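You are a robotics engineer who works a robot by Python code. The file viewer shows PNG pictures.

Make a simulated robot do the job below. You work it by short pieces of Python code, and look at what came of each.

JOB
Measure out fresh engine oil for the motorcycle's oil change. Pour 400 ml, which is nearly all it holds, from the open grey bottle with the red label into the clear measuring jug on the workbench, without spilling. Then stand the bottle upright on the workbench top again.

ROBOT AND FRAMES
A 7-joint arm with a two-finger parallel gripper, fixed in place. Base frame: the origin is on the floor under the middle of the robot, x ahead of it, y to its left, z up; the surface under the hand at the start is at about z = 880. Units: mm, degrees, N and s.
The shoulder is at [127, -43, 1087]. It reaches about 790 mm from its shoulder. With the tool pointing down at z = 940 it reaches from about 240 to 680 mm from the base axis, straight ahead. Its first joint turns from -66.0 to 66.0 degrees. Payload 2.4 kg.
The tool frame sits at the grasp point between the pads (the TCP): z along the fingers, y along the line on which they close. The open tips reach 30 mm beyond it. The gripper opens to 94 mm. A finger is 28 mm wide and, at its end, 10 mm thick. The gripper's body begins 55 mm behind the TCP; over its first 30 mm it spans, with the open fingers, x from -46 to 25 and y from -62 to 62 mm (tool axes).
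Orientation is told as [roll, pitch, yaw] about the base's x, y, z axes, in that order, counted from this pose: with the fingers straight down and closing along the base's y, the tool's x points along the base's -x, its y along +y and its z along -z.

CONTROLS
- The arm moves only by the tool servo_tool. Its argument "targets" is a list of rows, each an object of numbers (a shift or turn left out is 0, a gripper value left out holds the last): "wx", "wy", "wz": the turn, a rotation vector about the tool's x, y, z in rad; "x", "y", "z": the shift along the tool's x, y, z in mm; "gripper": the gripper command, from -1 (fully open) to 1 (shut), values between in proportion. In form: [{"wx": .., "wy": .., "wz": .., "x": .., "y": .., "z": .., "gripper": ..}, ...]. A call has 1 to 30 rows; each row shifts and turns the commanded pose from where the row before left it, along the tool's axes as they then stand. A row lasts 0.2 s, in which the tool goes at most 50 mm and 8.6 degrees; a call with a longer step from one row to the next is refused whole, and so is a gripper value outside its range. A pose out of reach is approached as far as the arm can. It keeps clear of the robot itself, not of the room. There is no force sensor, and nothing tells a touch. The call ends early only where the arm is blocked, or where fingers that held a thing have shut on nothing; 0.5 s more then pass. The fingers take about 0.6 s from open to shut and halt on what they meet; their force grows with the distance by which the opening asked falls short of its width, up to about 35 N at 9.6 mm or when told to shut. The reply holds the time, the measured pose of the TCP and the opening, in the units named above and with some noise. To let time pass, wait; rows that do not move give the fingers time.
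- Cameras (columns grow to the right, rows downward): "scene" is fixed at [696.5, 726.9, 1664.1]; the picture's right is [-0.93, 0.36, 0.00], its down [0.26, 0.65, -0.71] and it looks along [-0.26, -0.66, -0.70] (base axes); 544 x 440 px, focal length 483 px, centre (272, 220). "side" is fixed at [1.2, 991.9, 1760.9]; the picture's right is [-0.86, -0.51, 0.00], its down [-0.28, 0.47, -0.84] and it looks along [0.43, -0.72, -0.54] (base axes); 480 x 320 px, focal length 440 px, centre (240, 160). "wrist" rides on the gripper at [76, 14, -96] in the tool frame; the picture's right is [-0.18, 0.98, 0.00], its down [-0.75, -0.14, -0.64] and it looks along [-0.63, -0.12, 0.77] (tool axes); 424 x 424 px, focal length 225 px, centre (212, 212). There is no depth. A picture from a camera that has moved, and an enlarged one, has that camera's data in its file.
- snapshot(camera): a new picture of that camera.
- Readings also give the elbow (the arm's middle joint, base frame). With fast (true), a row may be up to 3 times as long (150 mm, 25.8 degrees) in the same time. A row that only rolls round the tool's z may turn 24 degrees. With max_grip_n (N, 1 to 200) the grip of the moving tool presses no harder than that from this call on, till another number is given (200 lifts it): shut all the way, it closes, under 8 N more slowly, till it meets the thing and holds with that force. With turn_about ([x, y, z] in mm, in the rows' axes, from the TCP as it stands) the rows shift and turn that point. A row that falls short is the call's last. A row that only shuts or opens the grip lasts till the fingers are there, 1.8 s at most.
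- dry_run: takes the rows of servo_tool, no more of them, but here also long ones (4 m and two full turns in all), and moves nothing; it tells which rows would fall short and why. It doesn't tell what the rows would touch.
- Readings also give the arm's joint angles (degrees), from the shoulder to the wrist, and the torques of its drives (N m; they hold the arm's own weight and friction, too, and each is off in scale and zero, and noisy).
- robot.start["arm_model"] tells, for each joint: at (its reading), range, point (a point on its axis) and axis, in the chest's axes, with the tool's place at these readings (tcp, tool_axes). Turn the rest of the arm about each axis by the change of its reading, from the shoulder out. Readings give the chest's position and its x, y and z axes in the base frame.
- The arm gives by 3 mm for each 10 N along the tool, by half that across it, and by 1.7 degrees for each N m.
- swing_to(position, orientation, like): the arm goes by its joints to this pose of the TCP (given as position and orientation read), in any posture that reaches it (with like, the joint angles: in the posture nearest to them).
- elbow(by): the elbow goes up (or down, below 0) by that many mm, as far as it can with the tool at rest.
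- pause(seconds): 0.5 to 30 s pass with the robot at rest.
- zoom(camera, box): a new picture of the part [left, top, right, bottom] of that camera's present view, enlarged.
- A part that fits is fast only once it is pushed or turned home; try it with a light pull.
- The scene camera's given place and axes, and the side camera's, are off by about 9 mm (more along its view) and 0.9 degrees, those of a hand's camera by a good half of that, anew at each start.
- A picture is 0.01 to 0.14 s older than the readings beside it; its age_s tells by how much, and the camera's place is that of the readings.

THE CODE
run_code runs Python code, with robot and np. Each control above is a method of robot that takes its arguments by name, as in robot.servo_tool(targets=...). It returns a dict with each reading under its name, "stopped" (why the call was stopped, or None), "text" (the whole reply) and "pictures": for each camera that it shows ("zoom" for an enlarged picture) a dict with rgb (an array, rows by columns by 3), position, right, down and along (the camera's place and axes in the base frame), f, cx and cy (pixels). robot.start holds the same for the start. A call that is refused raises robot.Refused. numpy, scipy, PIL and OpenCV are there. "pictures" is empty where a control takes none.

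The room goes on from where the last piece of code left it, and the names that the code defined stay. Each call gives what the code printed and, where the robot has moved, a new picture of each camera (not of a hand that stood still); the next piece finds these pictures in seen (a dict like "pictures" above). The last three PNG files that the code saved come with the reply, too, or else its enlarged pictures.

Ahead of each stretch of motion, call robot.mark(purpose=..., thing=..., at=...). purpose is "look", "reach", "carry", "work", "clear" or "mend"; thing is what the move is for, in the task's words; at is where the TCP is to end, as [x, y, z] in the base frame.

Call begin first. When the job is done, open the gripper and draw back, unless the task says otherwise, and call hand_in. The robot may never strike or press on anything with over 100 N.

Request:
begin()

```text
The code runs in /workdir/runs/start0.
t: 0.0
position: [395.0, 15.4, 1278.3]
orientation: [0.0, 0.0, 0.0]
gripper_width: 94.1
joint angles: [18.7, -30.9, -2.8, 84.7, 0.0, 98.1, 12.3]
joint torques: [0.22, -0.23, -4.44, -4.34, 0.05, -0.01, 0.08]
elbow: [140.1, -42.1, 1410.2]
chest position: [1.2, -0.5, 1120.9]
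chest axes: [[1.0, 0.0, 0.0], [0.0, 1.0, 0.0], [0.0, 0.0, 1.0]]
at 0 s; pictures: scene, wrist, side
```

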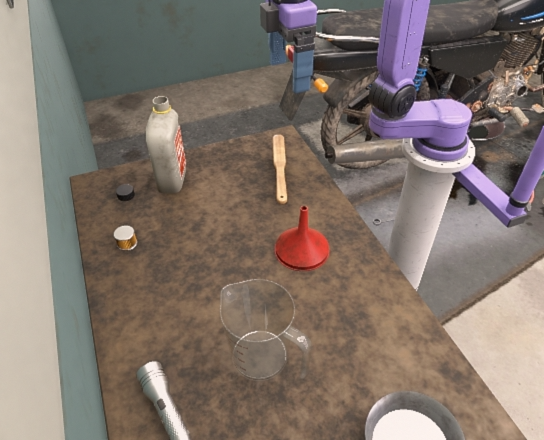

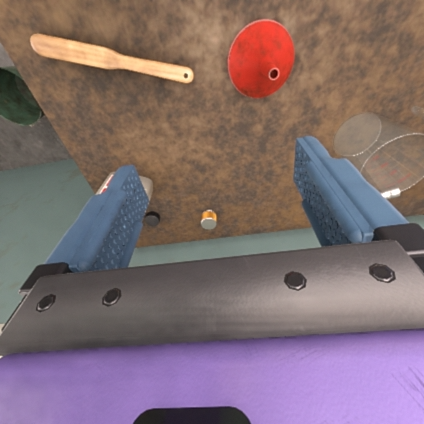

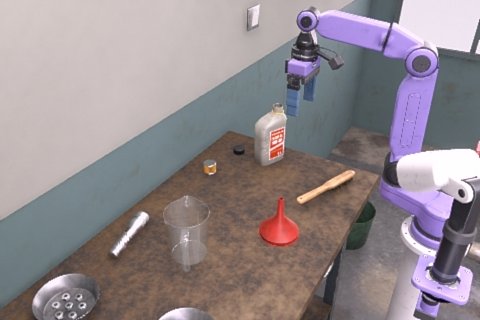

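```python
import pprint
from PIL import Image
s=robot.start
pprint.pprint({k:v for k,v in s.items() if k not in('pictures',)})
for c,p in s['pictures'].items(): print(c,{k:v for k,v in p.items() if k!='rgb'})
z1=robot.zoom(camera='scene',box=[110,85,220,205])
z2=robot.zoom(camera='side',box=[230,95,310,175])
z3=robot.zoom(camera='scene',box=[205,265,325,385])
for z in (z1,z2,z3):
    p=z['pictures']['zoom'];print(p['rgb'].shape,{k:v for k,v in p.items() if k!='rgb'})
```

```text
{'arm_model': {'at': [18.67, -30.93, -2.79, 84.66, 0.0, 98.13, 12.26],
               'axis': [[0.0, 0.0, -1.0],
                        [0.0, 0.0, -1.0],
                        [-0.2123, 0.9772, 0.0],
                        [-0.2123, 0.9772, 0.0],
                        [0.9674, 0.2102, 0.1415],
                        [-0.2123, 0.9772, -0.0001],
                        [0.0001, 0.0, -1.0]],
               'point': [[0.0, 0.0, -113.0],
                         [127.0, -42.9, -33.0],
                         [127.0, -42.9, 0.0],
                         [138.9, -40.3, 292.1],
                         [218.5, -23.0, 330.6],
                         [395.3, 15.4, 356.4],
                         [395.3, 15.4, 293.4]],
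               'range': [[-64.0, 64.0],
                         [-129.0, 129.0],
                         [-84.0, 118.0],
                         [2.0, 147.0],
                         [-164.0, 164.0],
                         [-115.0, 115.0],
                         [-172.0, 172.0]],
               'slides': [False, False, False, False, False, False, False],
               'tcp': [395.3, 15.4, 158.4],
               'tool_axes': [[-1.0, 0.0, -0.0001],
                             [0.0, 1.0, 0.0],
                             [0.0001, 0.0, -1.0]]},
 'chest axes': [[1.0, 0.0, 0.0], [0.0, 1.0, 0.0], [0.0, 0.0, 1.0]],
 'chest position': [1.2, -0.5, 1120.9],
 'elbow': [140.1, -42.1, 1410.2],
 'gripper_width': 94.1,
 'joint angles': [18.7, -30.9, -2.8, 84.7, 0.0, 98.1, 12.3],
 'joint torques': [0.22, -0.23, -4.44, -4.34, 0.05, -0.01, 0.08],
 'orientation': [0.0, 0.0, 0.0],
 'position': [395.0, 15.4, 1278.3],
 'stopped': None,
 't': 0.0,
 'text': 't: 0.0\n'
         'position: [395.0, 15.4, 1278.3]\n'
         'orientation: [0.0, 0.0, 0.0]\n'
         'gripper_width: 94.1\n'
         'joint angles: [18.7, -30.9, -2.8, 84.7, 0.0, 98.1, 12.3]\n'
         'joint torques: [0.22, -0.23, -4.44, -4.34, 0.05, -0.01, 0.08]\n'
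         'elbow: [140.1, -42.1, 1410.2]\n'
         'chest position: [1.2, -0.5, 1120.9]\n'
         'chest axes: [[1.0, 0.0, 0.0], [0.0, 1.0, 0.0], [0.0, 0.0, 1.0]]'}
scene {'position': array([ 696.5,  726.9, 1664.1]), 'right': array([-0.9313,  0.3643,  0.    ]), 'down': array([ 0.2553,  0.6526, -0.7134]), 'along': array([-0.2599, -0.6644, -0.7007]), 'f': 482.9, 'cx': 272.0, 'cy': 220.0, 'age_s': 0.078}
wrist {'position': array([ 318.3,   30.3, 1375.7]), 'right': array([0.1843, 0.9829, 0.0023]), 'down': array([ 0.7533, -0.1427,  0.642 ]), 'along': array([ 0.6313, -0.1166, -0.7667]), 'f': 225.0, 'cx': 212.0, 'cy': 212.0, 'age_s': 0.039}
side {'position': array([1.2000e+00, 9.9190e+02, 1.7609e+03]), 'right': array([-0.8604, -0.5096,  0.    ]), 'down': array([-0.2757,  0.4655, -0.841 ]), 'along': array([ 0.4286, -0.7236, -0.541 ]), 'f': 439.6, 'cx': 240.0, 'cy': 160.0, 'age_s': 0.114}
(440, 544, 3) {'position': array([ 696.5,  726.9, 1664.1]), 'right': array([-0.9313,  0.3643,  0.    ]), 'down': array([ 0.2553,  0.6526, -0.7134]), 'along': array([-0.2599, -0.6644, -0.7007]), 'f': 1770.5, 'cx': 664.3, 'cy': 495.0, 'age_s': 0.078}
(320, 480, 3) {'position': array([1.2000e+00, 9.9190e+02, 1.7609e+03]), 'right': array([-0.8604, -0.5096,  0.    ]), 'down': array([-0.2757,  0.4655, -0.841 ]), 'along': array([ 0.4286, -0.7236, -0.541 ]), 'f': 1758.4, 'cx': 120.0, 'cy': 260.0, 'age_s': 0.114}
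(440, 544, 3) {'position': array([ 696.5,  726.9, 1664.1]), 'right': array([-0.9313,  0.3643,  0.    ]), 'down': array([ 0.2553,  0.6526, -0.7134]), 'along': array([-0.2599, -0.6644, -0.7007]), 'f': 1770.5, 'cx': 297.7, 'cy': -165.0, 'age_s': 0.078}
at 0 s; pictures: 002_zoom.png, 003_zoom.png, 004_zoom.png
```

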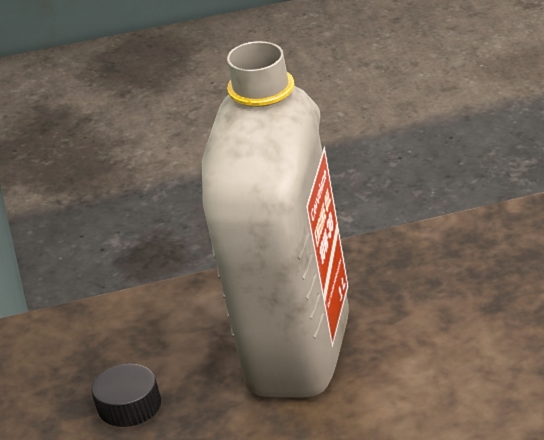

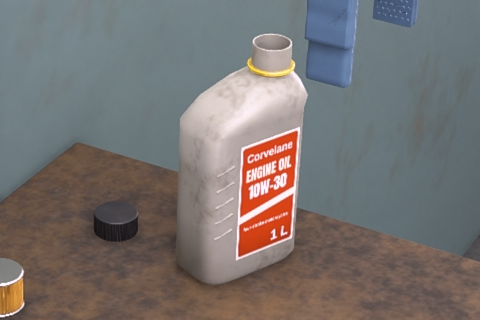

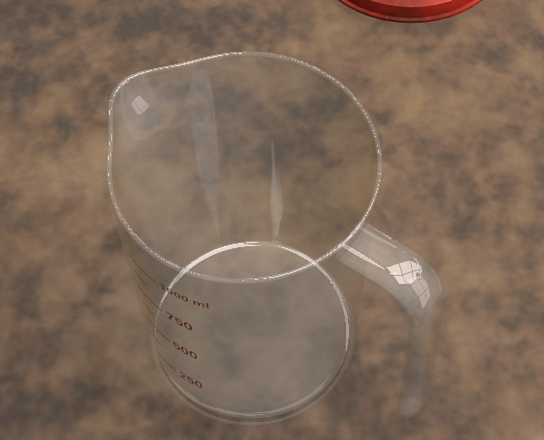

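```python
Z={}
Z['sc_b']=z1['pictures']['zoom'];Z['si_b']=z2['pictures']['zoom'];Z['sc_j']=z3['pictures']['zoom']
Z['si_j']=robot.zoom(camera='side',box=[148,190,228,275])['pictures']['zoom']
Z['wr_j']=robot.zoom(camera='wrist',box=[320,100,424,204])['pictures']['zoom']
Z['wr_b']=robot.zoom(camera='wrist',box=[85,140,225,260])['pictures']['zoom']
for k in ('si_j','wr_j','wr_b'):
    p=Z[k];print(p['rgb'].shape,{k:v for k,v in p.items() if k!='rgb'})
```

```text
(320, 480, 3) {'position': array([1.2000e+00, 9.9190e+02, 1.7609e+03]), 'right': array([-0.8604, -0.5096,  0.    ]), 'down': array([-0.2757,  0.4655, -0.841 ]), 'along': array([ 0.4286, -0.7236, -0.541 ]), 'f': 1655.0, 'cx': 435.8, 'cy': -112.9, 'age_s': 0.114}
(424, 424, 3) {'position': array([ 318.3,   30.3, 1375.7]), 'right': array([0.1843, 0.9829, 0.0023]), 'down': array([ 0.7533, -0.1427,  0.642 ]), 'along': array([ 0.6313, -0.1166, -0.7667]), 'f': 917.2, 'cx': -440.3, 'cy': 456.6, 'age_s': 0.039}
(424, 424, 3) {'position': array([ 318.3,   30.3, 1375.7]), 'right': array([0.1843, 0.9829, 0.0023]), 'down': array([ 0.7533, -0.1427,  0.642 ]), 'along': array([ 0.6313, -0.1166, -0.7667]), 'f': 681.4, 'cx': 384.6, 'cy': 248.3, 'age_s': 0.039}
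at 0 s; pictures: 005_zoom.png, 006_zoom.png, 007_zoom.png
```

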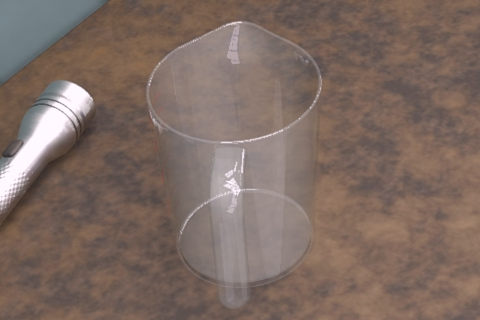

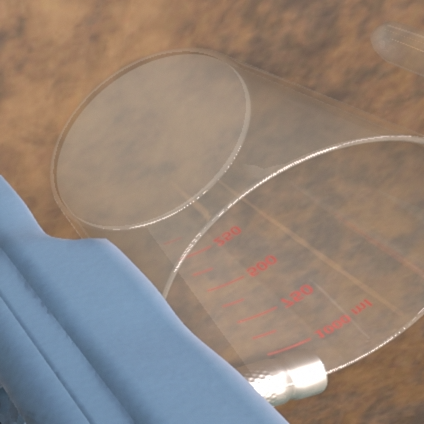

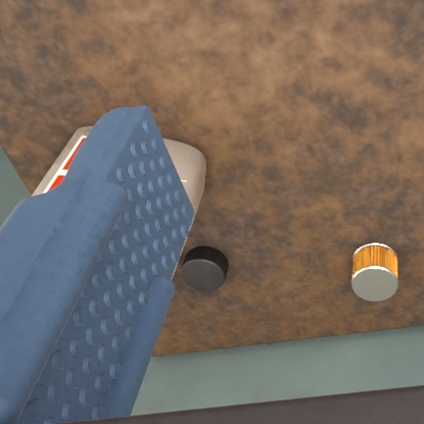

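```python
import cv2
def ray(p,u,v):
    d=np.array(p['along'])+np.array(p['right'])*(u-p['cx'])/p['f']+np.array(p['down'])*(v-p['cy'])/p['f']
    return np.array(p['position'],float),d/np.linalg.norm(d)
def proj(p,X):
    d=np.array(X,float)-p['position'];z=d@p['along']
    return np.stack([p['cx']+p['f']*(d@p['right'])/z,p['cy']+p['f']*(d@p['down'])/z],-1)
def tri(obs):
    A=np.zeros((3,3));b=np.zeros(3)
    for p,u,v in obs:
        o,d=ray(p,u,v);M=np.eye(3)-np.outer(d,d);A+=M;b+=M@o
    X=np.linalg.solve(A,b)
    res=[np.linalg.norm(np.cross(X-ray(p,u,v)[0],ray(p,u,v)[1])) for p,u,v in obs]
    return X.round(1),np.round(res,1)
def onz(p,u,v,z):
    o,d=ray(p,u,v);return (o+d*(z-o[2])/d[2]).round(1)
print('mouth',tri([(Z['sc_b'],255,55),(Z['si_b'],272,42)]))
print('cap',tri([(Z['sc_b'],124.5,383.5),(Z['si_b'],116,213),(Z['wr_b'],203,275)]))
print('jug base',tri([(Z['sc_j'],252,327),(Z['si_j'],245,235),(Z['wr_j'],153,141)]))
print('jug rim',tri([(Z['sc_j'],245,167),(Z['si_j'],234,85)]))
def zm(c,b): return robot.zoom(camera=c,box=b)['pictures']['zoom']
Z['sc_f']=zm('scene',[240,125,370,275])
Z['si_f']=zm('side',[245,160,385,255])
Z['wr_f']=zm('wrist',[160,0,310,120])
```

```text
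mouth (array([ 581.6, -241.3, 1108. ]), array([0.3, 0.3]))
cap (array([ 707.9, -208.9,  912.3]), array([2.3, 8.4, 6.4]))
jug base (array([559.4, 308.8, 898.4]), array([3.5, 6.3, 3.8]))
jug rim (array([ 559.7,  316.4, 1045. ]), array([0.3, 0.3]))
at 0 s; pictures: 008_zoom.png, 009_zoom.png, 010_zoom.png
```

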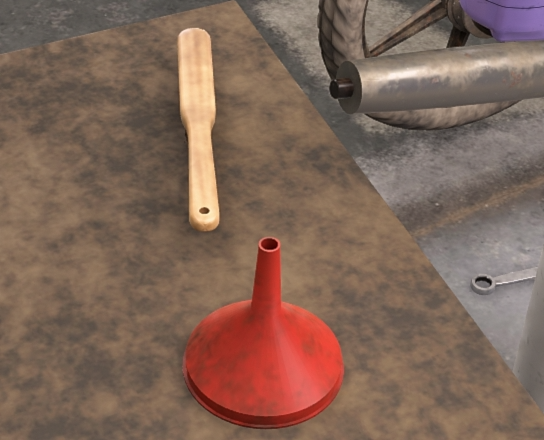

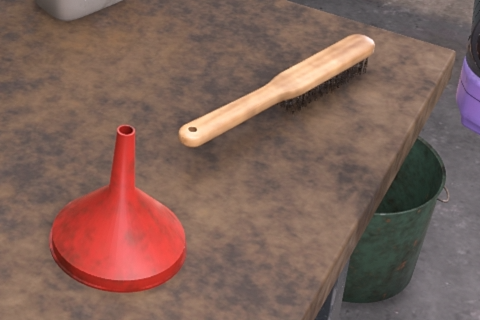

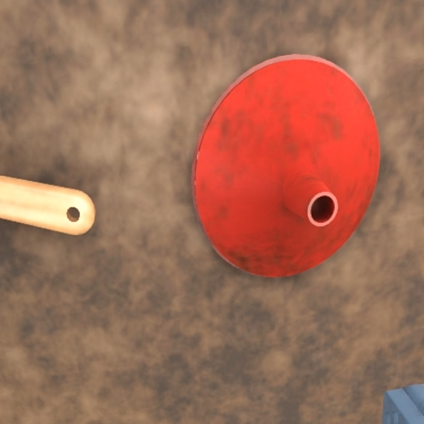

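```python
Z['sc_g']=zm('scene',[250,0,360,105])
Z['si_g']=zm('side',[260,45,350,125])
Z['sc_c']=zm('scene',[60,160,170,260])
for k in ('sc_g','si_g'):
    print(k,[proj(Z[k],[395+dx,15.4+dy,1248.3]).round(1) for dx in(-14,14) for dy in (-57,-47,47,57)])
```

```text
sc_g [array([165.4, 268.5]), array([174.1, 278.6]), array([262.2, 381.6]), array([272.4, 393.5]), array([105.5, 279.6]), array([113.8, 289.8]), array([198. , 394.7]), array([207.8, 406.8])]
si_g [array([275.9, 231. ]), array([270.1, 236.5]), array([212.1, 292. ]), array([205.6, 298.3]), array([237.6, 222. ]), array([231.7, 227.4]), array([172. , 281.7]), array([165.2, 287.9])]
at 0 s; pictures: 011_zoom.png, 012_zoom.png, 013_zoom.png
```

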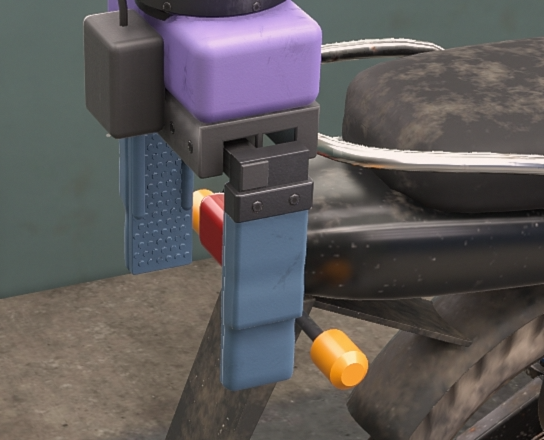

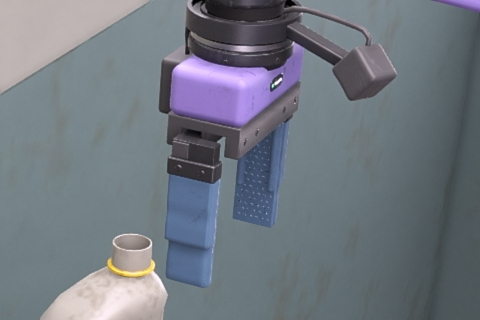

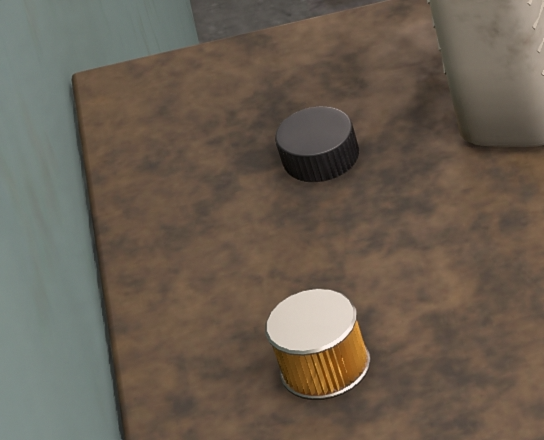

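```python
Z['si_c']=zm('side',[190,120,270,185])
Z['si_t']=zm('side',[90,195,170,265])
Z['sc_t']=zm('scene',[120,350,210,440])
```

```text
at 0 s; pictures: 014_zoom.png, 015_zoom.png, 016_zoom.png
```

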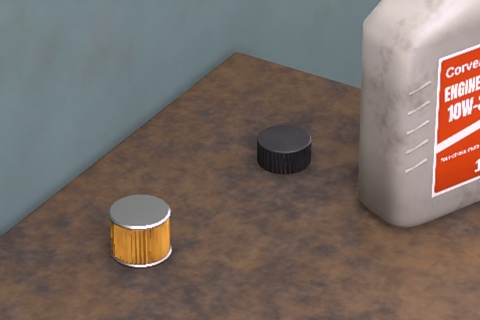

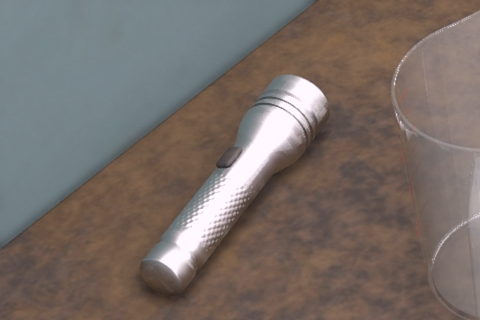

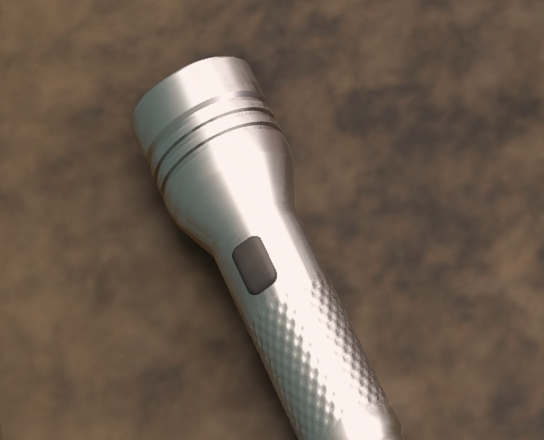

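```python
from scipy.optimize import least_squares
from scipy.spatial.transform import Rotation as Rot
R0=np.diag([-1.,1,-1])
def Rof(o): return Rot.from_euler('xyz',o,degrees=True).as_matrix()@R0
def oOf(R): return Rot.from_matrix(R@R0.T).as_euler('xyz',degrees=True)
def camname(p):
    if np.linalg.norm(p['position']-[696.5,726.9,1664.1])<2: return 0
    if np.linalg.norm(p['position']-[1.2,991.9,1760.9])<2: return 1
    return 2
def corr(p,c=None):
    c=CAL if c is None else c
    k=camname(p);v=c[6*k:6*k+6]
    A=np.stack([p['right'],p['down'],p['along']],1)
    A2=A@Rot.from_rotvec(np.radians(v[3:])).as_matrix()
    q=dict(p);q['position']=p['position']+A@v[:3];q['right'],q['down'],q['along']=A2.T
    return q
W0=robot.start['pictures']['wrist']
LM={
'funnel':[(Z['sc_f'],269.5,244),(Z['si_f'],125.5,130),(Z['wr_f'],322.5,208.5)],
'hole':[(Z['sc_f'],204.5,210.5),(Z['si_f'],192.5,129),(Z['wr_f'],73,214)],
'cap':[(Z['sc_c'],314,130),(Z['si_c'],284.5,138.5),(Z['wr_b'],203.5,275)],
'filter':[(Z['sc_c'],311.5,320.5),(Z['si_c'],140,210.5),(Z['wr_b'],375,284)],
'c1':[(Z['sc_c'],73,74),(Z['si_c'],236,52)],
'c2':[(Z['sc_f'],236,0),(Z['si_f'],456,50)],
'mouth':[(Z['sc_b'],255,55),(Z['si_b'],272,42)],
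'torch':[(Z['sc_t'],254,264),(Z['si_t'],228,155)],
'jugb':[(Z['sc_j'],252,327),(Z['si_j'],245,235),(Z['wr_j'],153,141)],
}
P0=np.array([395,15.4,1278.3])
KN=[(P0+[14,-47,-30],Z['sc_g'],131,275),(P0+[-14,-47,-30],Z['sc_g'],192,264),(P0+[14,57,-30],Z['sc_g'],229,392),(P0+[-14,57,-30],Z['sc_g'],294,378),
(P0+[-14,-47,-30],Z['si_g'],271,227),(P0+[14,-47,-30],Z['si_g'],233,218),(P0+[-14,57,-30],Z['si_g'],206,289),(P0+[14,57,-30],Z['si_g'],166,279)]
def basef(p): return [482.9,439.6,225][camname(p)]
def bundle(verbose=True):
    names=list(LM)
    x0=np.r_[np.zeros(18),np.concatenate([tri(LM[n])[0] for n in names])]
    sig=np.array([5,5,8,.55,.55,.55]*2+[3,3,4,.3,.3,.3])
    def res(x):
        c=x[:18];r=list(c/sig)
        for i,n in enumerate(names):
            X=x[18+3*i:21+3*i]
            for p,u,v in LM[n]:
                r+=list((proj(corr(p,c),X)-[u,v])*basef(p)/p['f']/0.35)
        for X,p,u,v in KN:
            r+=list((proj(corr(p,c),X)-[u,v])*basef(p)/p['f']/0.7)
        return np.array(r)
    s=least_squares(res,x0,loss='soft_l1',f_scale=2)
    cov=np.linalg.inv(s.jac.T@s.jac);sd=np.sqrt(np.diag(cov))
    if verbose:
        print(s.x[:18].reshape(3,6).round(2));print(np.round(s.fun,1))
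        for i,n in enumerate(names): print(n,s.x[18+3*i:21+3*i].round(1),sd[18+3*i:21+3*i].round(1))
    return s.x[:18],{n:s.x[18+3*i:21+3*i] for i,n in enumerate(names)}
CAL,PT=bundle()
Z['wr_l']=zm('wrist',[85,150,165,230]);Z['wr_r']=zm('wrist',[280,125,360,205])
for k,sg in(('wr_l',-1),('wr_r',1)):
    print([proj(corr(Z[k]),P0+[dx,sg*dy,-30]).round(1) for dx in(-14,14) for dy in (47,57)])
```

```text
[[-5.39 -1.41 -4.77 -0.56 -0.23  0.18]
 [-2.18  0.64  3.32 -0.28  0.15 -0.33]
 [-0.96  1.83  7.48 -0.22  0.01 -0.33]]
[-1.1 -0.3 -0.6 -1.  -0.4  0.3 -0.4  0.1  0.4 -0.5  0.3 -0.6 -0.3  0.6
  1.9 -0.7  0.  -1.1 -0.1  0.2 -0.1 -0.3 -0.  -0.1  0.6  0.3 -0.1 -0.2
 -0.2  0.3  0.1  0.2  0.3  0.1 -0.   0.4 -0.6 -0.7  0.1  0.5  0.5 -0.7
  0.   0.1  0.1 -0.1  0.   0.   0.  -0.   0.   0.1  0.1 -0.2 -0.  -0.2
 -0.3  0.3  0.3  0.2  0.  -0.3 -0.2  0.2  0.4 -0.1  0.1 -0.3 -0.5 -0.1
 -0.8  0.1 -0.   0.3 -0.2  0.2  0.   0.2 -0.1 -0.1]
funnel [ 393.8  103.1 1006.4] [1.5 1.9 2.1]
hole [385.7 -29.8 921.8] [1.6 2.4 2.9]
cap [ 719.  -217.7  898.3] [2.8 3.7 3.6]
filter [743.1 -57.4 914.3] [2.8 2.9 3.3]
c1 [ 841.6 -343.9  878. ] [3.9 6.7 5.2]
c2 [ 224.5 -343.9  880.3] [2.2 5.4 4.5]
mouth [ 590.  -261.4 1089.6] [1.8 4.1 2.7]
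torch [747.8 349.4 919.5] [3.1 3.  4.1]
jugb [566.2 306.6 885.7] [2.4 2.5 3.2]
[array([250.8,  81.6]), array([169.5,  95.5]), array([338.2, 272.3]), array([265.4, 283.2])]
[array([56.3, 70.9]), array([154.3,  54.2]), array([ 46.6, 293.9]), array([132.3, 281.1])]
at 0 s; pictures: 017_zoom.png, 018_zoom.png
```

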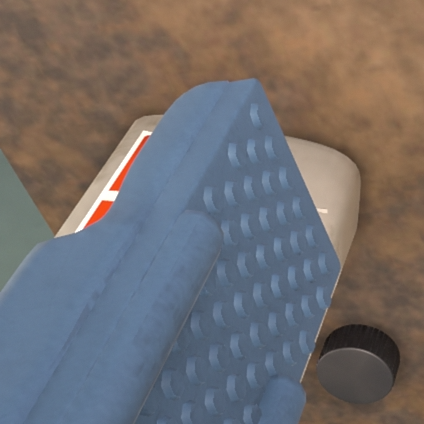

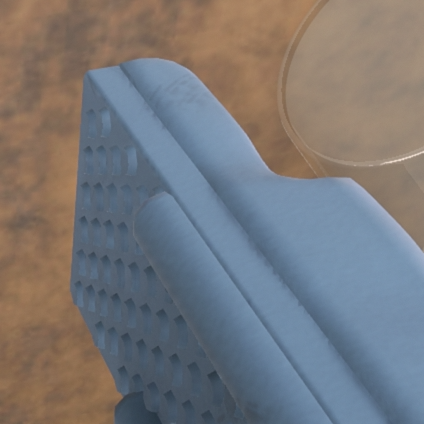

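```python
KN+= [(P0+[-14,-47,-30],Z['wr_l'],256,78),(P0+[14,-47,-30],Z['wr_l'],342,267),(P0+[-14,47,-30],Z['wr_r'],85,70),(P0+[14,47,-30],Z['wr_r'],71,302)]
LM['lab_tl']=[(Z['sc_b'],307,205),(Z['si_b'],242,147)]
LM['lab_tr']=[(Z['sc_b'],324.5,147),(Z['si_b'],301,127)]
LM['lab_bl']=[(Z['sc_b'],332.5,346),(Z['si_b'],237,260)]
LM['lab_br']=[(Z['sc_b'],348,286),(Z['si_b'],294,236)]
CAL,PT=bundle()
Z['sc_b1']=zm('scene',[130,90,200,150]);Z['sc_b2']=zm('scene',[135,140,205,200]);Z['si_b1']=zm('side',[236,100,306,170])
```

```text
[[-3.370e+00 -5.600e-01 -7.300e-01 -4.400e-01 -3.700e-01  1.100e-01]
 [-3.400e-01  1.780e+00  7.830e+00 -2.300e-01  1.200e-01 -5.600e-01]
 [-2.510e+00  1.460e+00  1.043e+01 -1.600e-01  1.000e-02 -6.600e-01]]
[-0.7 -0.1 -0.1 -0.8 -0.7  0.2 -0.1  0.4  1.  -0.4  0.2 -1.  -0.8  0.5
  2.6 -0.5  0.  -2.2 -0.8  0.1  0.1 -0.2  0.2 -0.4  0.1  0.2 -0.2 -0.3
 -0.1 -0.1  0.3  0.5  0.1 -0.1 -0.3  0.6 -0.3 -0.4  0.1  0.3  0.3 -0.3
  0.   0.3  0.2 -0.4 -0.  -0.1 -0.1  0.1  0.   0.2  0.1 -0.4 -0.  -0.1
 -0.2  0.2  0.2  0.2  0.5  0.  -0.   0.4  0.   0.1  0.  -0.1 -0.  -0.1
 -0.1  0.2  0.   0.3  0.2 -0.4 -0.1 -0.6 -0.3  0.8  0.8 -0.2  0.6 -0.4
 -0.2 -0.1 -0.3  0.   0.   0.4 -0.2  0.2 -0.2  0.1 -0.3 -0.2  0.2  0.2
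  0.6  1.8 -0.4 -0.2 -0.5 -1.2]
funnel [ 393.7  100.1 1005.4] [1.1 1.  1.8]
hole [386.  -32.5 921.4] [1.3 1.5 2.6]
cap [ 718.7 -218.4  898.5] [2.7 2.9 3.4]
filter [742.3 -58.8 913.8] [2.6 2.1 3.1]
c1 [ 841.6 -345.6  877.5] [3.7 5.8 5. ]
c2 [ 225.6 -346.4  880.9] [2.  4.7 4.3]
mouth [ 590.2 -262.  1089.6] [1.8 3.7 2.6]
torch [746.1 346.9 917.7] [2.9 2.6 3.7]
jugb [564.8 303.3 883.7] [2.1 2.  2.9]
lab_tl [ 583.1 -199.5 1017.7] [1.8 3.4 2.9]
lab_tr [ 557.4 -262.1 1015.1] [1.7 3.8 3. ]
lab_bl [ 582.8 -201.5  901.8] [2.  3.7 3.7]
lab_br [ 557.1 -263.   900.9] [2.  4.1 3.9]
at 0 s; pictures: 019_zoom.png, 020_zoom.png, 021_zoom.png
```

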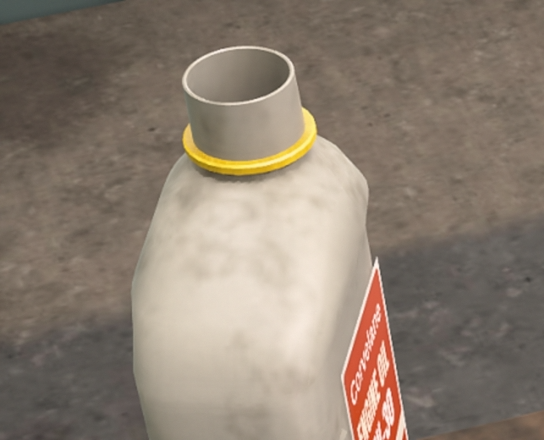

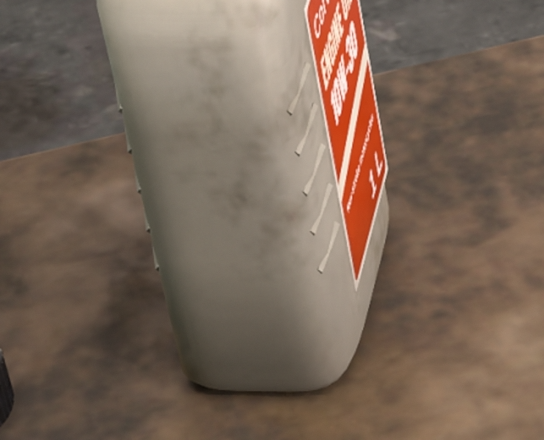

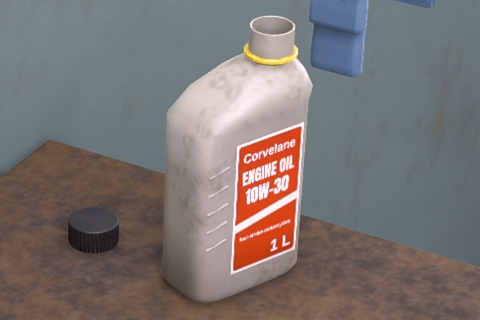

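```python
Z['sc_m']=zm('scene',[222,325,272,380])
Z['wr_m']=zm('wrist',[352,145,416,200])
Z['si_j2']=zm('side',[156,192,220,272])
```

```text
at 0 s; pictures: 022_zoom.png, 023_zoom.png, 024_zoom.png
```

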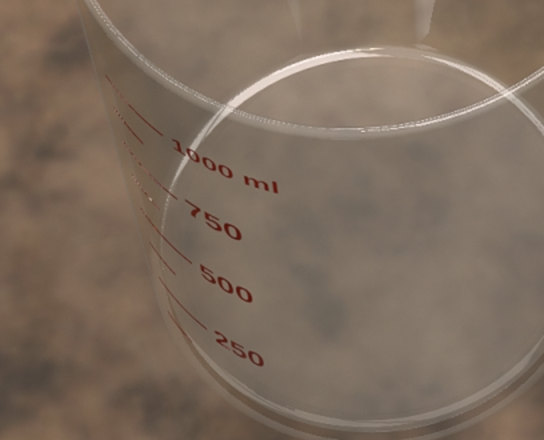

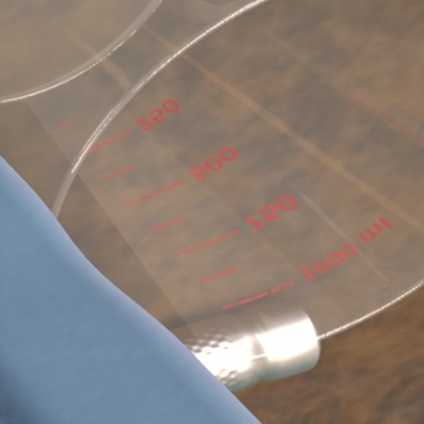

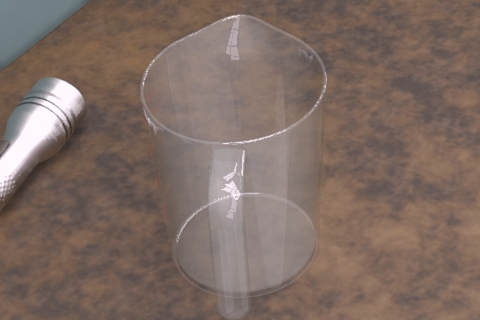

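```python
def ctri(obs): return tri([(corr(p),u,v) for p,u,v in obs])
for n,a,b in[(250,(207,330),(131,133)),(500,(191,263),(184,183)),(750,(176,198),(238,233)),(1000,(162,135),(293,284))]:
    print(n,ctri([(Z['sc_m'],*a),(Z['wr_m'],*b)]))
def fitcirc(obs,x0):
    def r(x):
        out=[]
        for p,pts in obs:
            q=corr(p)
            for u,v in pts:
                o,d=ray(q,u,v);X=o+d*(x[2]-o[2])/d[2]
                out.append(np.hypot(*(X[:2]-x[:2]))-x[3])
        return out
    s=least_squares(r,x0);return s.x.round(1),np.round(s.fun,1)
rim=fitcirc([(Z['sc_j'],[(250,53),(320,72),(381,160),(355,235),(300,270),(245,281),(180,269),(128,228),(109,175)]),
 (Z['si_j2'],[(141,92),(160,125),(225,143),(285,130),(326,80),(310,48),(155,60)]),
 (Z['wr_j'],[(400,137),(330,149),(260,183),(200,235),(170,285),(380,347)])],[565,303,1030,57]);print(rim)
bs=fitcirc([(Z['sc_j'],[(255,243),(195,262),(155,330),(185,393),(255,415),(325,383),(348,330),(320,267)]),
 (Z['si_j2'],[(250,193),(200,208),(176,245),(245,290),(315,240)]),
 (Z['wr_j'],[(248,105),(215,182),(160,218),(110,228),(58,175),(100,88),(190,54)])],[565,303,885,50]);print(bs)
def overlay(p,polys,name,c=True):
    im=p['rgb'].copy();q=corr(p) if c else p
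    im=cv2.resize(im,None,fx=2,fy=2,interpolation=cv2.INTER_CUBIC)
    for P in polys:
        uv=(proj(q,P)*2*16).round().astype(np.int32)
        cv2.polylines(im,[uv],False,(0,255,0),1,cv2.LINE_AA,4)
    Image.fromarray(im).save(name)
th=np.linspace(0,2*np.pi,73)
def circ(c,r): return np.c_[c[0]+r*np.cos(th),c[1]+r*np.sin(th),np.full(len(th),c[2])]
def rrect(W,T,r,z,cx=0):
    pts=[]
    for k,(sx,sy) in enumerate([(1,1),(-1,1),(-1,-1),(1,-1)]):
        for a in np.linspace(k*90,k*90+90,8):
            pts.append([cx+sx*(W/2-r)+r*np.cos(np.radians(a)),sy*(T/2-r)+r*np.sin(np.radians(a)),z])
    return np.array(pts+[pts[0]])
a=np.radians(22.6);f=np.array([-np.sin(a),-np.cos(a),0]);up=np.array([0,0,1.]);nn=np.cross(up,f)
RB=np.stack([f,nn,up],1)
off=27;OB=np.array([590.2,-262,880])-off*f
BM=[rrect(108,58,15,4),rrect(108,58,15,150),circ([off,0,209.6],16),circ([off,0,188],16)]
print(OB)
overlay(Z['sc_b'],[OB+m@RB.T for m in BM],'o1.png');overlay(Z['si_b1'],[OB+m@RB.T for m in BM],'o2.png');overlay(Z['wr_l'],[OB+m@RB.T for m in BM],'o3.png')
```

```text
250 (array([612.3, 328.7, 917.6]), array([1.9, 1.9]))
500 (array([614.2, 329.5, 948. ]), array([1.8, 1.8]))
750 (array([615.8, 330.3, 976. ]), array([1.7, 1.7]))
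1000 (array([ 617.3,  331.2, 1002. ]), array([1.7, 1.7]))
(array([ 565.2,  303.5, 1025.2,   58.7]), array([-0. , -0.4,  0.7,  1.6,  0.4,  0.2,  0. , -0.4, -0.6,  0.1,  0.2,
       -0.7, -0.1,  0.7,  0.1, -0.9, -1.8, -1.2, -0.3,  0.9,  1.1,  0.5]))
(array([565.6, 302.6, 884.4,  47. ]), array([-0.4, -1.4, -0.6, -0.6, -0.5,  0.2,  0.8,  0.4, -0.9, -0.6,  0.3,
       -0.6,  0.6, -0.9,  1.2,  0.8,  1.7,  0.3,  1.4, -1.2]))
[ 600.57597371 -237.07332414  880.        ]
at 0 s; pictures: o1.png, o2.png, o3.png
```

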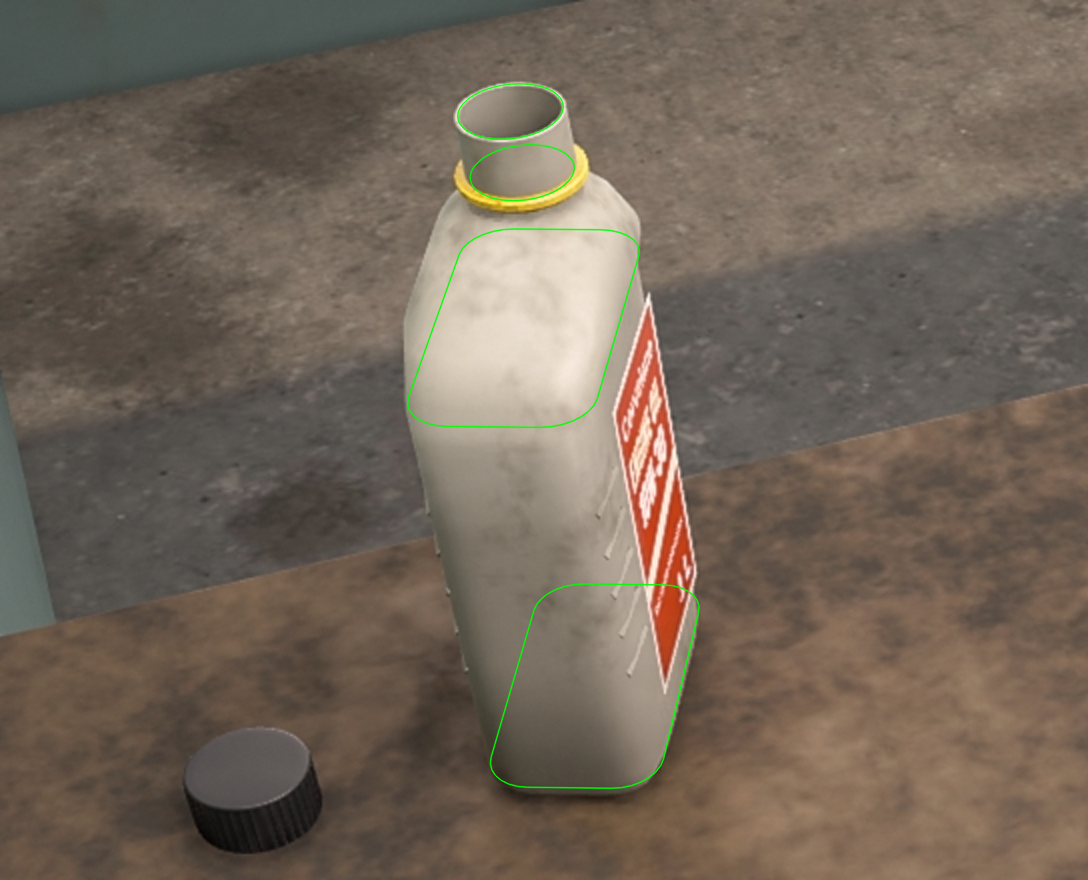

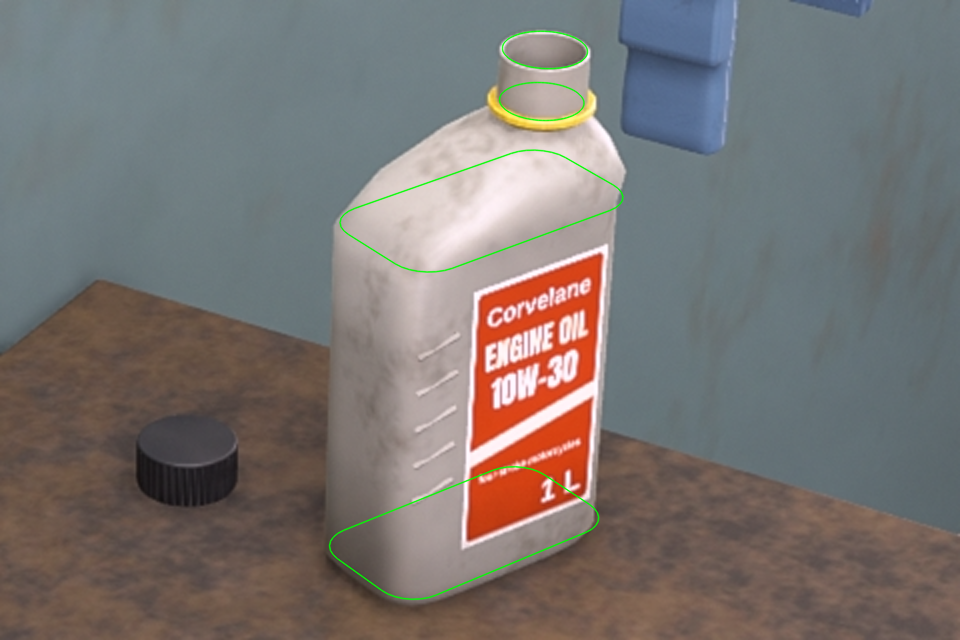

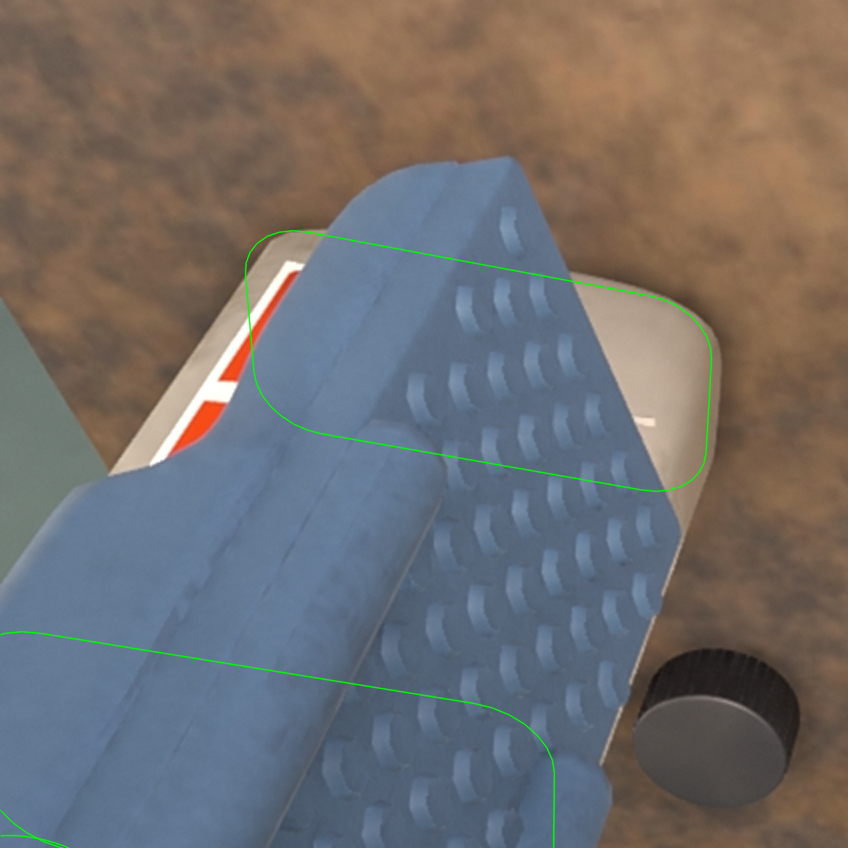

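```python
off=29;OB=np.array([590.2,-262,880])-off*f
JC=np.array([565.3,303.0]);ZR=1025.
# interior model
gx,gy,gz=np.meshgrid(np.arange(-55,55,1.)+.5,np.arange(-30,30,1.)+.5,np.arange(2,210,1.)+.5,indexing='ij')
zs=[0,150,162,178,186,210]
xb=np.interp(gz,zs,[-54,-54,-42,-12,13,13]);xf=np.interp(gz,zs,[54,54,54,49,45,45]);hy=np.interp(gz,zs,[29,29,28,21,16,16]);ex=np.interp(gz,zs,[5,5,4,3,2,2])
ins=(np.abs((gx-(xb+xf)/2)/((xf-xb)/2))**ex+np.abs(gy/hy)**ex)<=1
VX=np.c_[gx[ins],gz[ins]];print('cap',len(VX)/1000)
def held(t):
    t=np.radians(t);h=-(VX[:,0]-45)*np.sin(t)+(VX[:,1]-210)*np.cos(t);return (h<0).sum()/1000
print([(t,round(held(t))) for t in list(range(55,86,5))+list(range(86,104,2))])
AM=robot.start['arm_model'];CH=np.array([0,0,1120.])
def fk(q,allp=False):
    R=np.eye(3);t=np.zeros(3);pts=[]
    for i in range(7):
        p=np.array(AM['point'][i]);ax=np.array(AM['axis'][i]);ax=ax/np.linalg.norm(ax)
        pts.append(R@p+t+CH)
        Ri=Rot.from_rotvec(ax*np.radians(q[i]-AM['at'][i])).as_matrix()
        t=R@(p-Ri@p)+t;R=R@Ri
    P=R@np.array(AM['tcp'])+t+CH;RT=R@np.array(AM['tool_axes']).T
    return (P,RT,np.array(pts)) if allp else (P,RT)
lo,hi=np.array(AM['range']).T
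def ik(P,R,q0):
    def r(q):
        p,Rq=fk(q);return np.r_[p-P,300*Rot.from_matrix(R.T@Rq).as_rotvec(),0.01*(q-q0)]
    s=least_squares(r,np.clip(q0,lo+.1,hi-.1),bounds=(lo,hi));return s.x,np.linalg.norm(s.fun[:6])
def Rb(head,tilt): return Rot.from_euler('ZY',[head,tilt],degrees=True).as_matrix()
H0=-112.6
def grasp(al,g):
    al=np.radians(al);z=np.array([np.cos(al),0,-np.sin(al)]);x=np.array([np.sin(al),0,np.cos(al)])
    return np.array(g,float),np.stack([x,np.cross(z,x),z],1)
LIP=np.array([45.5,0,210])
for al in (35,45,55):
    G,RG=grasp(al,[-20,0,118]);q=np.array(AM['at'])
    print('alpha',al)
    Rw=Rb(H0,0)
    poses=[('pre',OB+Rw@(G-90*RG[:,2]),Rw@RG),('grasp',OB+Rw@G,Rw@RG),('lift',OB+Rw@G+[0,100,150],Rw@RG)]
    for t,zl in((20,1250),(65,1100),(85,1060),(105,1050)):
        Rw=Rb(-75,t);poses.append((t,np.r_[JC,zl]+Rw@(G-LIP),Rw@RG))
    for n,P,R in poses:
        q,e=ik(P,R,q);print(n,P.round(),q.round(),round(e,2))
```

```text
cap 1036.134
[(55, 823), (60, 744), (65, 635), (70, 510), (75, 391), (80, 279), (85, 171), (86, 149), (88, 108), (90, 69), (92, 32), (94, 10), (96, 4), (98, 1), (100, 0), (102, 0)]
alpha 35
pre [ 637. -149. 1050.] [ -0.  -0.  80.  11. -52. 107. -75.] 4.08
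grasp [ 609. -217.  998.] [  0.   7.  71.  42. -52.  89. -63.] 0.0
lift [ 609. -117. 1148.] [ -5.   2.  62.  28. -52. 110. -75.] 0.0
20 [ 541.  393. 1186.] [-45.   0.  63.  11. -36. 115. -75.] 55.66
65 [ 537.  410. 1120.] [-35.   0.  65.  11.  10. 101. -68.] 1.28
85 [ 540.  397. 1117.] [-36.  10.  49.  46.  30.  80. -83.] 0.0
105 [ 547.  372. 1137.] [-33.  15.  47.  57.  51.  79. -98.] 0.0
alpha 45
pre [ 633. -158. 1062.] [  6.  -5.  71.  21. -43. 103. -73.] 0.04
grasp [ 609. -217.  998.] [ 12.  -6.  66.  47. -43.  85. -63.] 0.0
lift [ 609. -117. 1148.] [  3.  -6.  58.  29. -43. 109. -74.] 0.0
20 [ 541.  393. 1186.] [-43.  -0.  61.  11. -25. 113. -73.] 49.72
65 [ 537.  410. 1120.] [-52.  25.  70.   2.  20. 103. -73.] 0.01
85 [ 540.  397. 1117.] [-64.  47.  74.   2.  41. 100. -79.] 3.2
105 [ 547.  372. 1137.] [-64.  55.  77.   2.  61. 101. -83.] 7.73
alpha 55
pre [ 629. -169. 1072.] [ 13.  -9.  64.  30. -33.  98. -72.] 0.02
grasp [ 609. -217.  998.] [ 19. -12.  62.  49. -34.  81. -66.] 0.0
lift [ 609. -117. 1148.] [  9. -10.  55.  31. -33. 107. -73.] 0.0
20 [ 541.  393. 1186.] [-40.  -0.  59.  11. -15. 111. -71.] 42.37
65 [ 537.  410. 1120.] [-46.  21.  53.  40.  30.  83. -82.] 0.01
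85 [ 540.  397. 1117.] [-47.  30.  51.  52.  51.  80. -99.] 0.0
105 [ 547.  372. 1137.] [ -46.   35.   53.   57.   70.   87. -110.] 0.0
at 0 s; pictures: none, as the robot has not moved
```

```python
from scipy.spatial.transform import Slerp
AL=50;G,RG=grasp(AL,[-22,0,120.5])
def margin(P,R):
    w=P-198*R[:,2];return 562-np.hypot(np.hypot(w[0],w[1])-134,w[2]-1120)
def rows_from(P,R,poses,grip=None):
    rows=[]
    for i,(P2,R2) in enumerate(poses):
        d=R.T@(P2-P);w=Rot.from_matrix(R.T@R2).as_rotvec()
        r=dict(x=float(d[0]),y=float(d[1]),z=float(d[2]),wx=float(w[0]),wy=float(w[1]),wz=float(w[2]))
        if grip is not None: r['gripper']=float(grip if np.isscalar(grip) else grip[i])
        rows.append(r);P,R=P2,R2
    return rows
def pourpose(head,t,zl,back=10):
    Rw=Rb(head,t);f0=Rb(head,0)[:,0];return np.r_[JC,zl]-back*f0+Rw@(G-LIP),Rw@RG
PG=OB+Rb(H0,0)@G;RGW=Rb(H0,0)@RG
for HP in (105,120,135):
    poses=[(PG-85*RGW[:,2],RGW),(PG,RGW),(PG+[0,0,60],RGW),(np.array([590,-130,1100.]),Rb(225,15)@RG),(np.array([590,0,1120.]),Rb(185,35)@RG),(np.array([600,120,1125.]),Rb(140,50)@RG)]
    poses+=[pourpose(HP,t,z) for t,z in((62,1090),(75,1065),(90,1055),(105,1050))]
    q=np.array(AM['at']);print(HP)
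    for P,R in poses:
        w=P-198*R[:,2];q[0]=-np.degrees(np.arctan2(w[1],w[0]));q[1]=0;q[3]=max(q[3],40)
        q,e=ik(P,R,q);print(P.round(),q.round(),round(e,2),round(margin(P,R)))
    print(robot.dry_run(targets=rows_from(P0,R0,poses))['text'])
```

```text
105
[ 631. -164. 1066.] [  6.  -2.  66.  28. -38.  98. -72.] 0.02 6
[ 610. -215. 1000.] [  9.  -1.  63.  48. -39.  82. -65.] 0.0 29
[ 610. -215. 1060.] [  8.  -0.  59.  44. -39.  89. -71.] 0.0 22
[ 590. -130. 1100.] [  4.   3.  53.  41. -20. 101. -53.] 0.0 19
[ 590.    0. 1120.] [-7.  9. 39. 59. -1. 87. -7.] 0.0 49
[ 600.  120. 1125.] [-22.  10.  35.  65.  -8.  73.  54.] 0.0 63
[ 597.  186. 1108.] [-28.   5.  46.  52. -22.  86. 100.] 0.0 35
[ 595.  193. 1107.] [-29.   1.  49.  51. -34.  89. 106.] 0.0 33
[ 591.  207. 1122.] [-33.   0.  54.  45. -47.  97. 109.] 0.0 25
[ 586.  227. 1138.] [-37.   0.  61.  38. -61. 105. 108.] 0.0 15
every row is in reach
120
[ 631. -164. 1066.] [  6.  -2.  66.  28. -38.  98. -72.] 0.02 6
[ 610. -215. 1000.] [  9.  -1.  63.  48. -39.  82. -65.] 0.0 29
[ 610. -215. 1060.] [  8.  -0.  59.  44. -39.  89. -71.] 0.0 22
[ 590. -130. 1100.] [  4.   3.  53.  41. -20. 101. -53.] 0.0 19
[ 590.    0. 1120.] [-7.  9. 39. 59. -1. 87. -7.] 0.0 49
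[ 600.  120. 1125.] [-22.  10.  35.  65.  -8.  73.  54.] 0.0 63
[ 626.  198. 1108.] [-27.   3.  50.  44. -22.  83.  86.] 0.0 24
[ 622.  204. 1107.] [-29.   1.  49.  51. -36.  81.  94.] 0.0 33
[ 615.  217. 1122.] [-33.   1.  50.  53. -50.  83. 102.] 0.0 38
[ 605.  235. 1138.] [-37.   0.  53.  55. -64.  89. 108.] 0.0 40
every row is in reach
135
[ 631. -164. 1066.] [  6.  -2.  66.  28. -38.  98. -72.] 0.02 6
[ 610. -215. 1000.] [  9.  -1.  63.  48. -39.  82. -65.] 0.0 29
[ 610. -215. 1060.] [  8.  -0.  59.  44. -39.  89. -71.] 0.0 22
[ 590. -130. 1100.] [  4.   3.  53.  41. -20. 101. -53.] 0.0 19
[ 590.    0. 1120.] [-7.  9. 39. 59. -1. 87. -7.] 0.0 49
[ 600.  120. 1125.] [-22.  10.  35.  65.  -8.  73.  54.] 0.0 63
[ 651.  218. 1108.] [-25.   1.  55.  35. -21.  82.  70.] 0.0 12
[ 646.  222. 1107.] [-29.   1.  49.  51. -35.  72.  82.] 0.0 33
[ 636.  233. 1122.] [-33.   1.  46.  60. -53.  70.  95.] 0.0 51
[ 621.  247. 1138.] [-37.   0.  46.  67. -69.  74. 108.] 0.0 66
every row is in reach
at 0 s; pictures: scene, wrist, side
```

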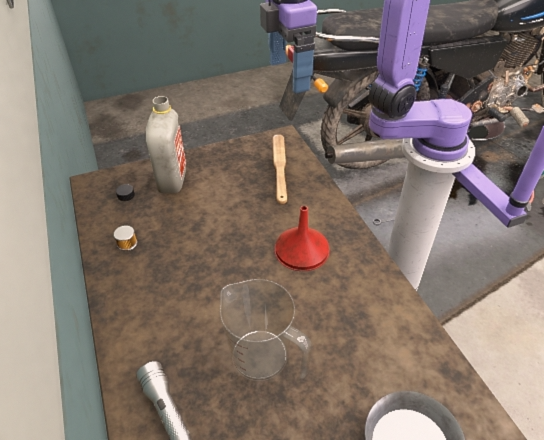

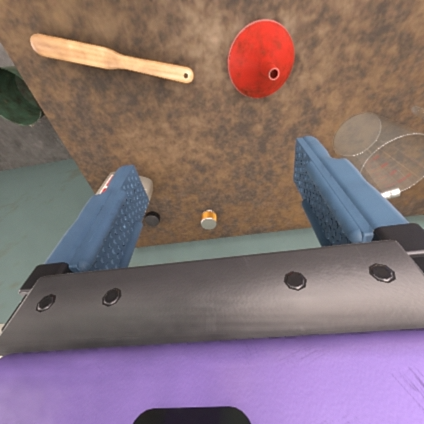

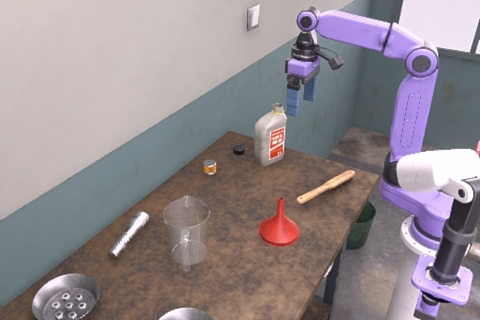

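```python
AL=53;G,RG=grasp(AL,[-21,0,120.5]);HP=122
PG=OB+Rb(H0,0)@G;RGW=Rb(H0,0)@RG
print([round(margin(*pourpose(HP,t,z))) for t,z in((62,1090),(75,1065),(90,1055),(105,1050))])
def ease(n):
    s=np.arange(1,n+1)/n;return 0.5-0.5*np.cos(np.pi*s)
def slerp(Ra,Rb_,s): return Ra@Rot.from_rotvec(s*Rot.from_matrix(Ra.T@Rb_).as_rotvec()).as_matrix()
PP=PG-80*RGW[:,2];PC=PG-150*RGW[:,2]-nn*45
print(nn,PP,PC)
CMD=[np.array([395.2,15.4,1278.4]),R0.copy()]
poses=[((1-s)**2*CMD[0]+2*s*(1-s)*PC+s*s*PP,slerp(R0,RGW,s)) for s in ease(17)]
print([round(margin(*p)) for p in poses])
rows=rows_from(*CMD,poses,-1)
print(max(np.linalg.norm([r['x'],r['y'],r['z']]) for r in rows),max(np.degrees(np.linalg.norm([r['wx'],r['wy'],r['wz']])) for r in rows))
d=robot.dry_run(targets=rows)['text'];print(d)
def go(poses,grip=None,**kw):
    global LAST
    r=robot.servo_tool(targets=rows_from(*CMD,poses,grip),**kw);LAST=r
    CMD[0],CMD[1]=np.array(poses[-1][0],float),poses[-1][1]
    e=np.array(r['position'])-CMD[0];ea=np.degrees(Rot.from_matrix(CMD[1].T@Rof(r['orientation'])).as_rotvec())
    print('t',r['t'],'pos',r['position'],'ori',r['orientation'],'w',r['gripper_width'],'err',e.round(1),ea.round(2),'stop',r['stopped'])
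    print('   q',r['joint angles'],'tau',r['joint torques'])
    return r
if d.startswith('every row') and min(margin(*p) for p in poses)>4:
    robot.mark(purpose='reach',thing='open grey bottle with the red label',at=PG.round(1).tolist())
    r=go(poses,-1)
```

```text
[25, 36, 42, 45]
[ 0.92321022 -0.38429532  0.        ] [ 627.91674201 -171.39134689 1064.3908408 ] [ 602.56151114 -115.2059329  1120.29532651]
[119, 118, 114, 108, 98, 86, 71, 56, 42, 30, 21, 15, 11, 10, 10, 10, 10]
38.22707509150399 6.996046610754599
every row is in reach
t 3.7 pos [628.7, -171.8, 1063.5] ori [0.1, 36.9, 67.4] w 94.1 err [ 0.8 -0.4 -0.9] [-0.1 -0.1 -0. ] stop None
   q [15.3, -12.7, 65.6, 28.9, -34.8, 98.3, -71.3] tau [0.22, 0.17, -11.51, -4.5, -0.67, 0.24, 0.09]
at 4 s; pictures: scene, wrist, side
```

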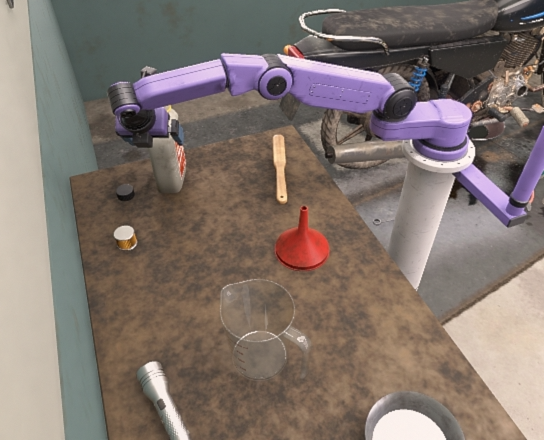

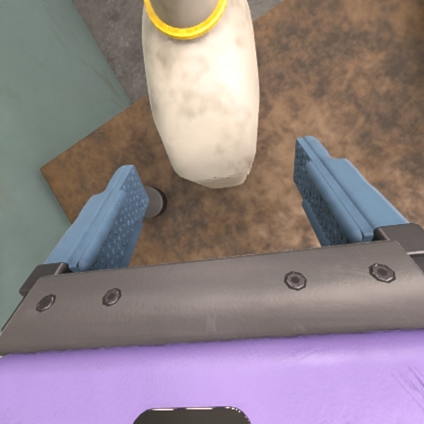

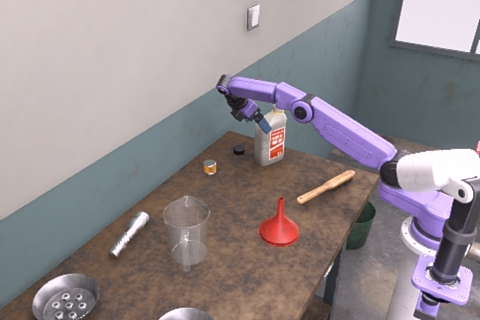

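```python
BM=[rrect(110,60,17,4),rrect(110,60,17,150),circ([off,0,209.6],17),circ([off,0,188],21)]
W1=seen['wrist']
tc=np.array([[841.6,0,879],[841.6,-346,879],[225.6,-346,879]])
overlay(W1,[OB+m@RB.T for m in BM]+[tc,circ(PT['cap'],19)],'o1.png')
Z['si_p']=zm('side',[220,85,310,170])
Pm=np.array(r['position']);Rm=Rof(r['orientation'])
def fingers(P,R,w): return [P+np.array([[-14,s*(w/2),30],[14,s*(w/2),30],[14,s*(w/2+10),30],[-14,s*(w/2+10),30],[-14,s*w/2,30]])@R.T for s in(-1,1)]
overlay(Z['si_p'],[OB+m@RB.T for m in BM]+fingers(Pm,Rm,94),'o2.png')
```

```text
at 4 s; pictures: o1.png, o2.png
```

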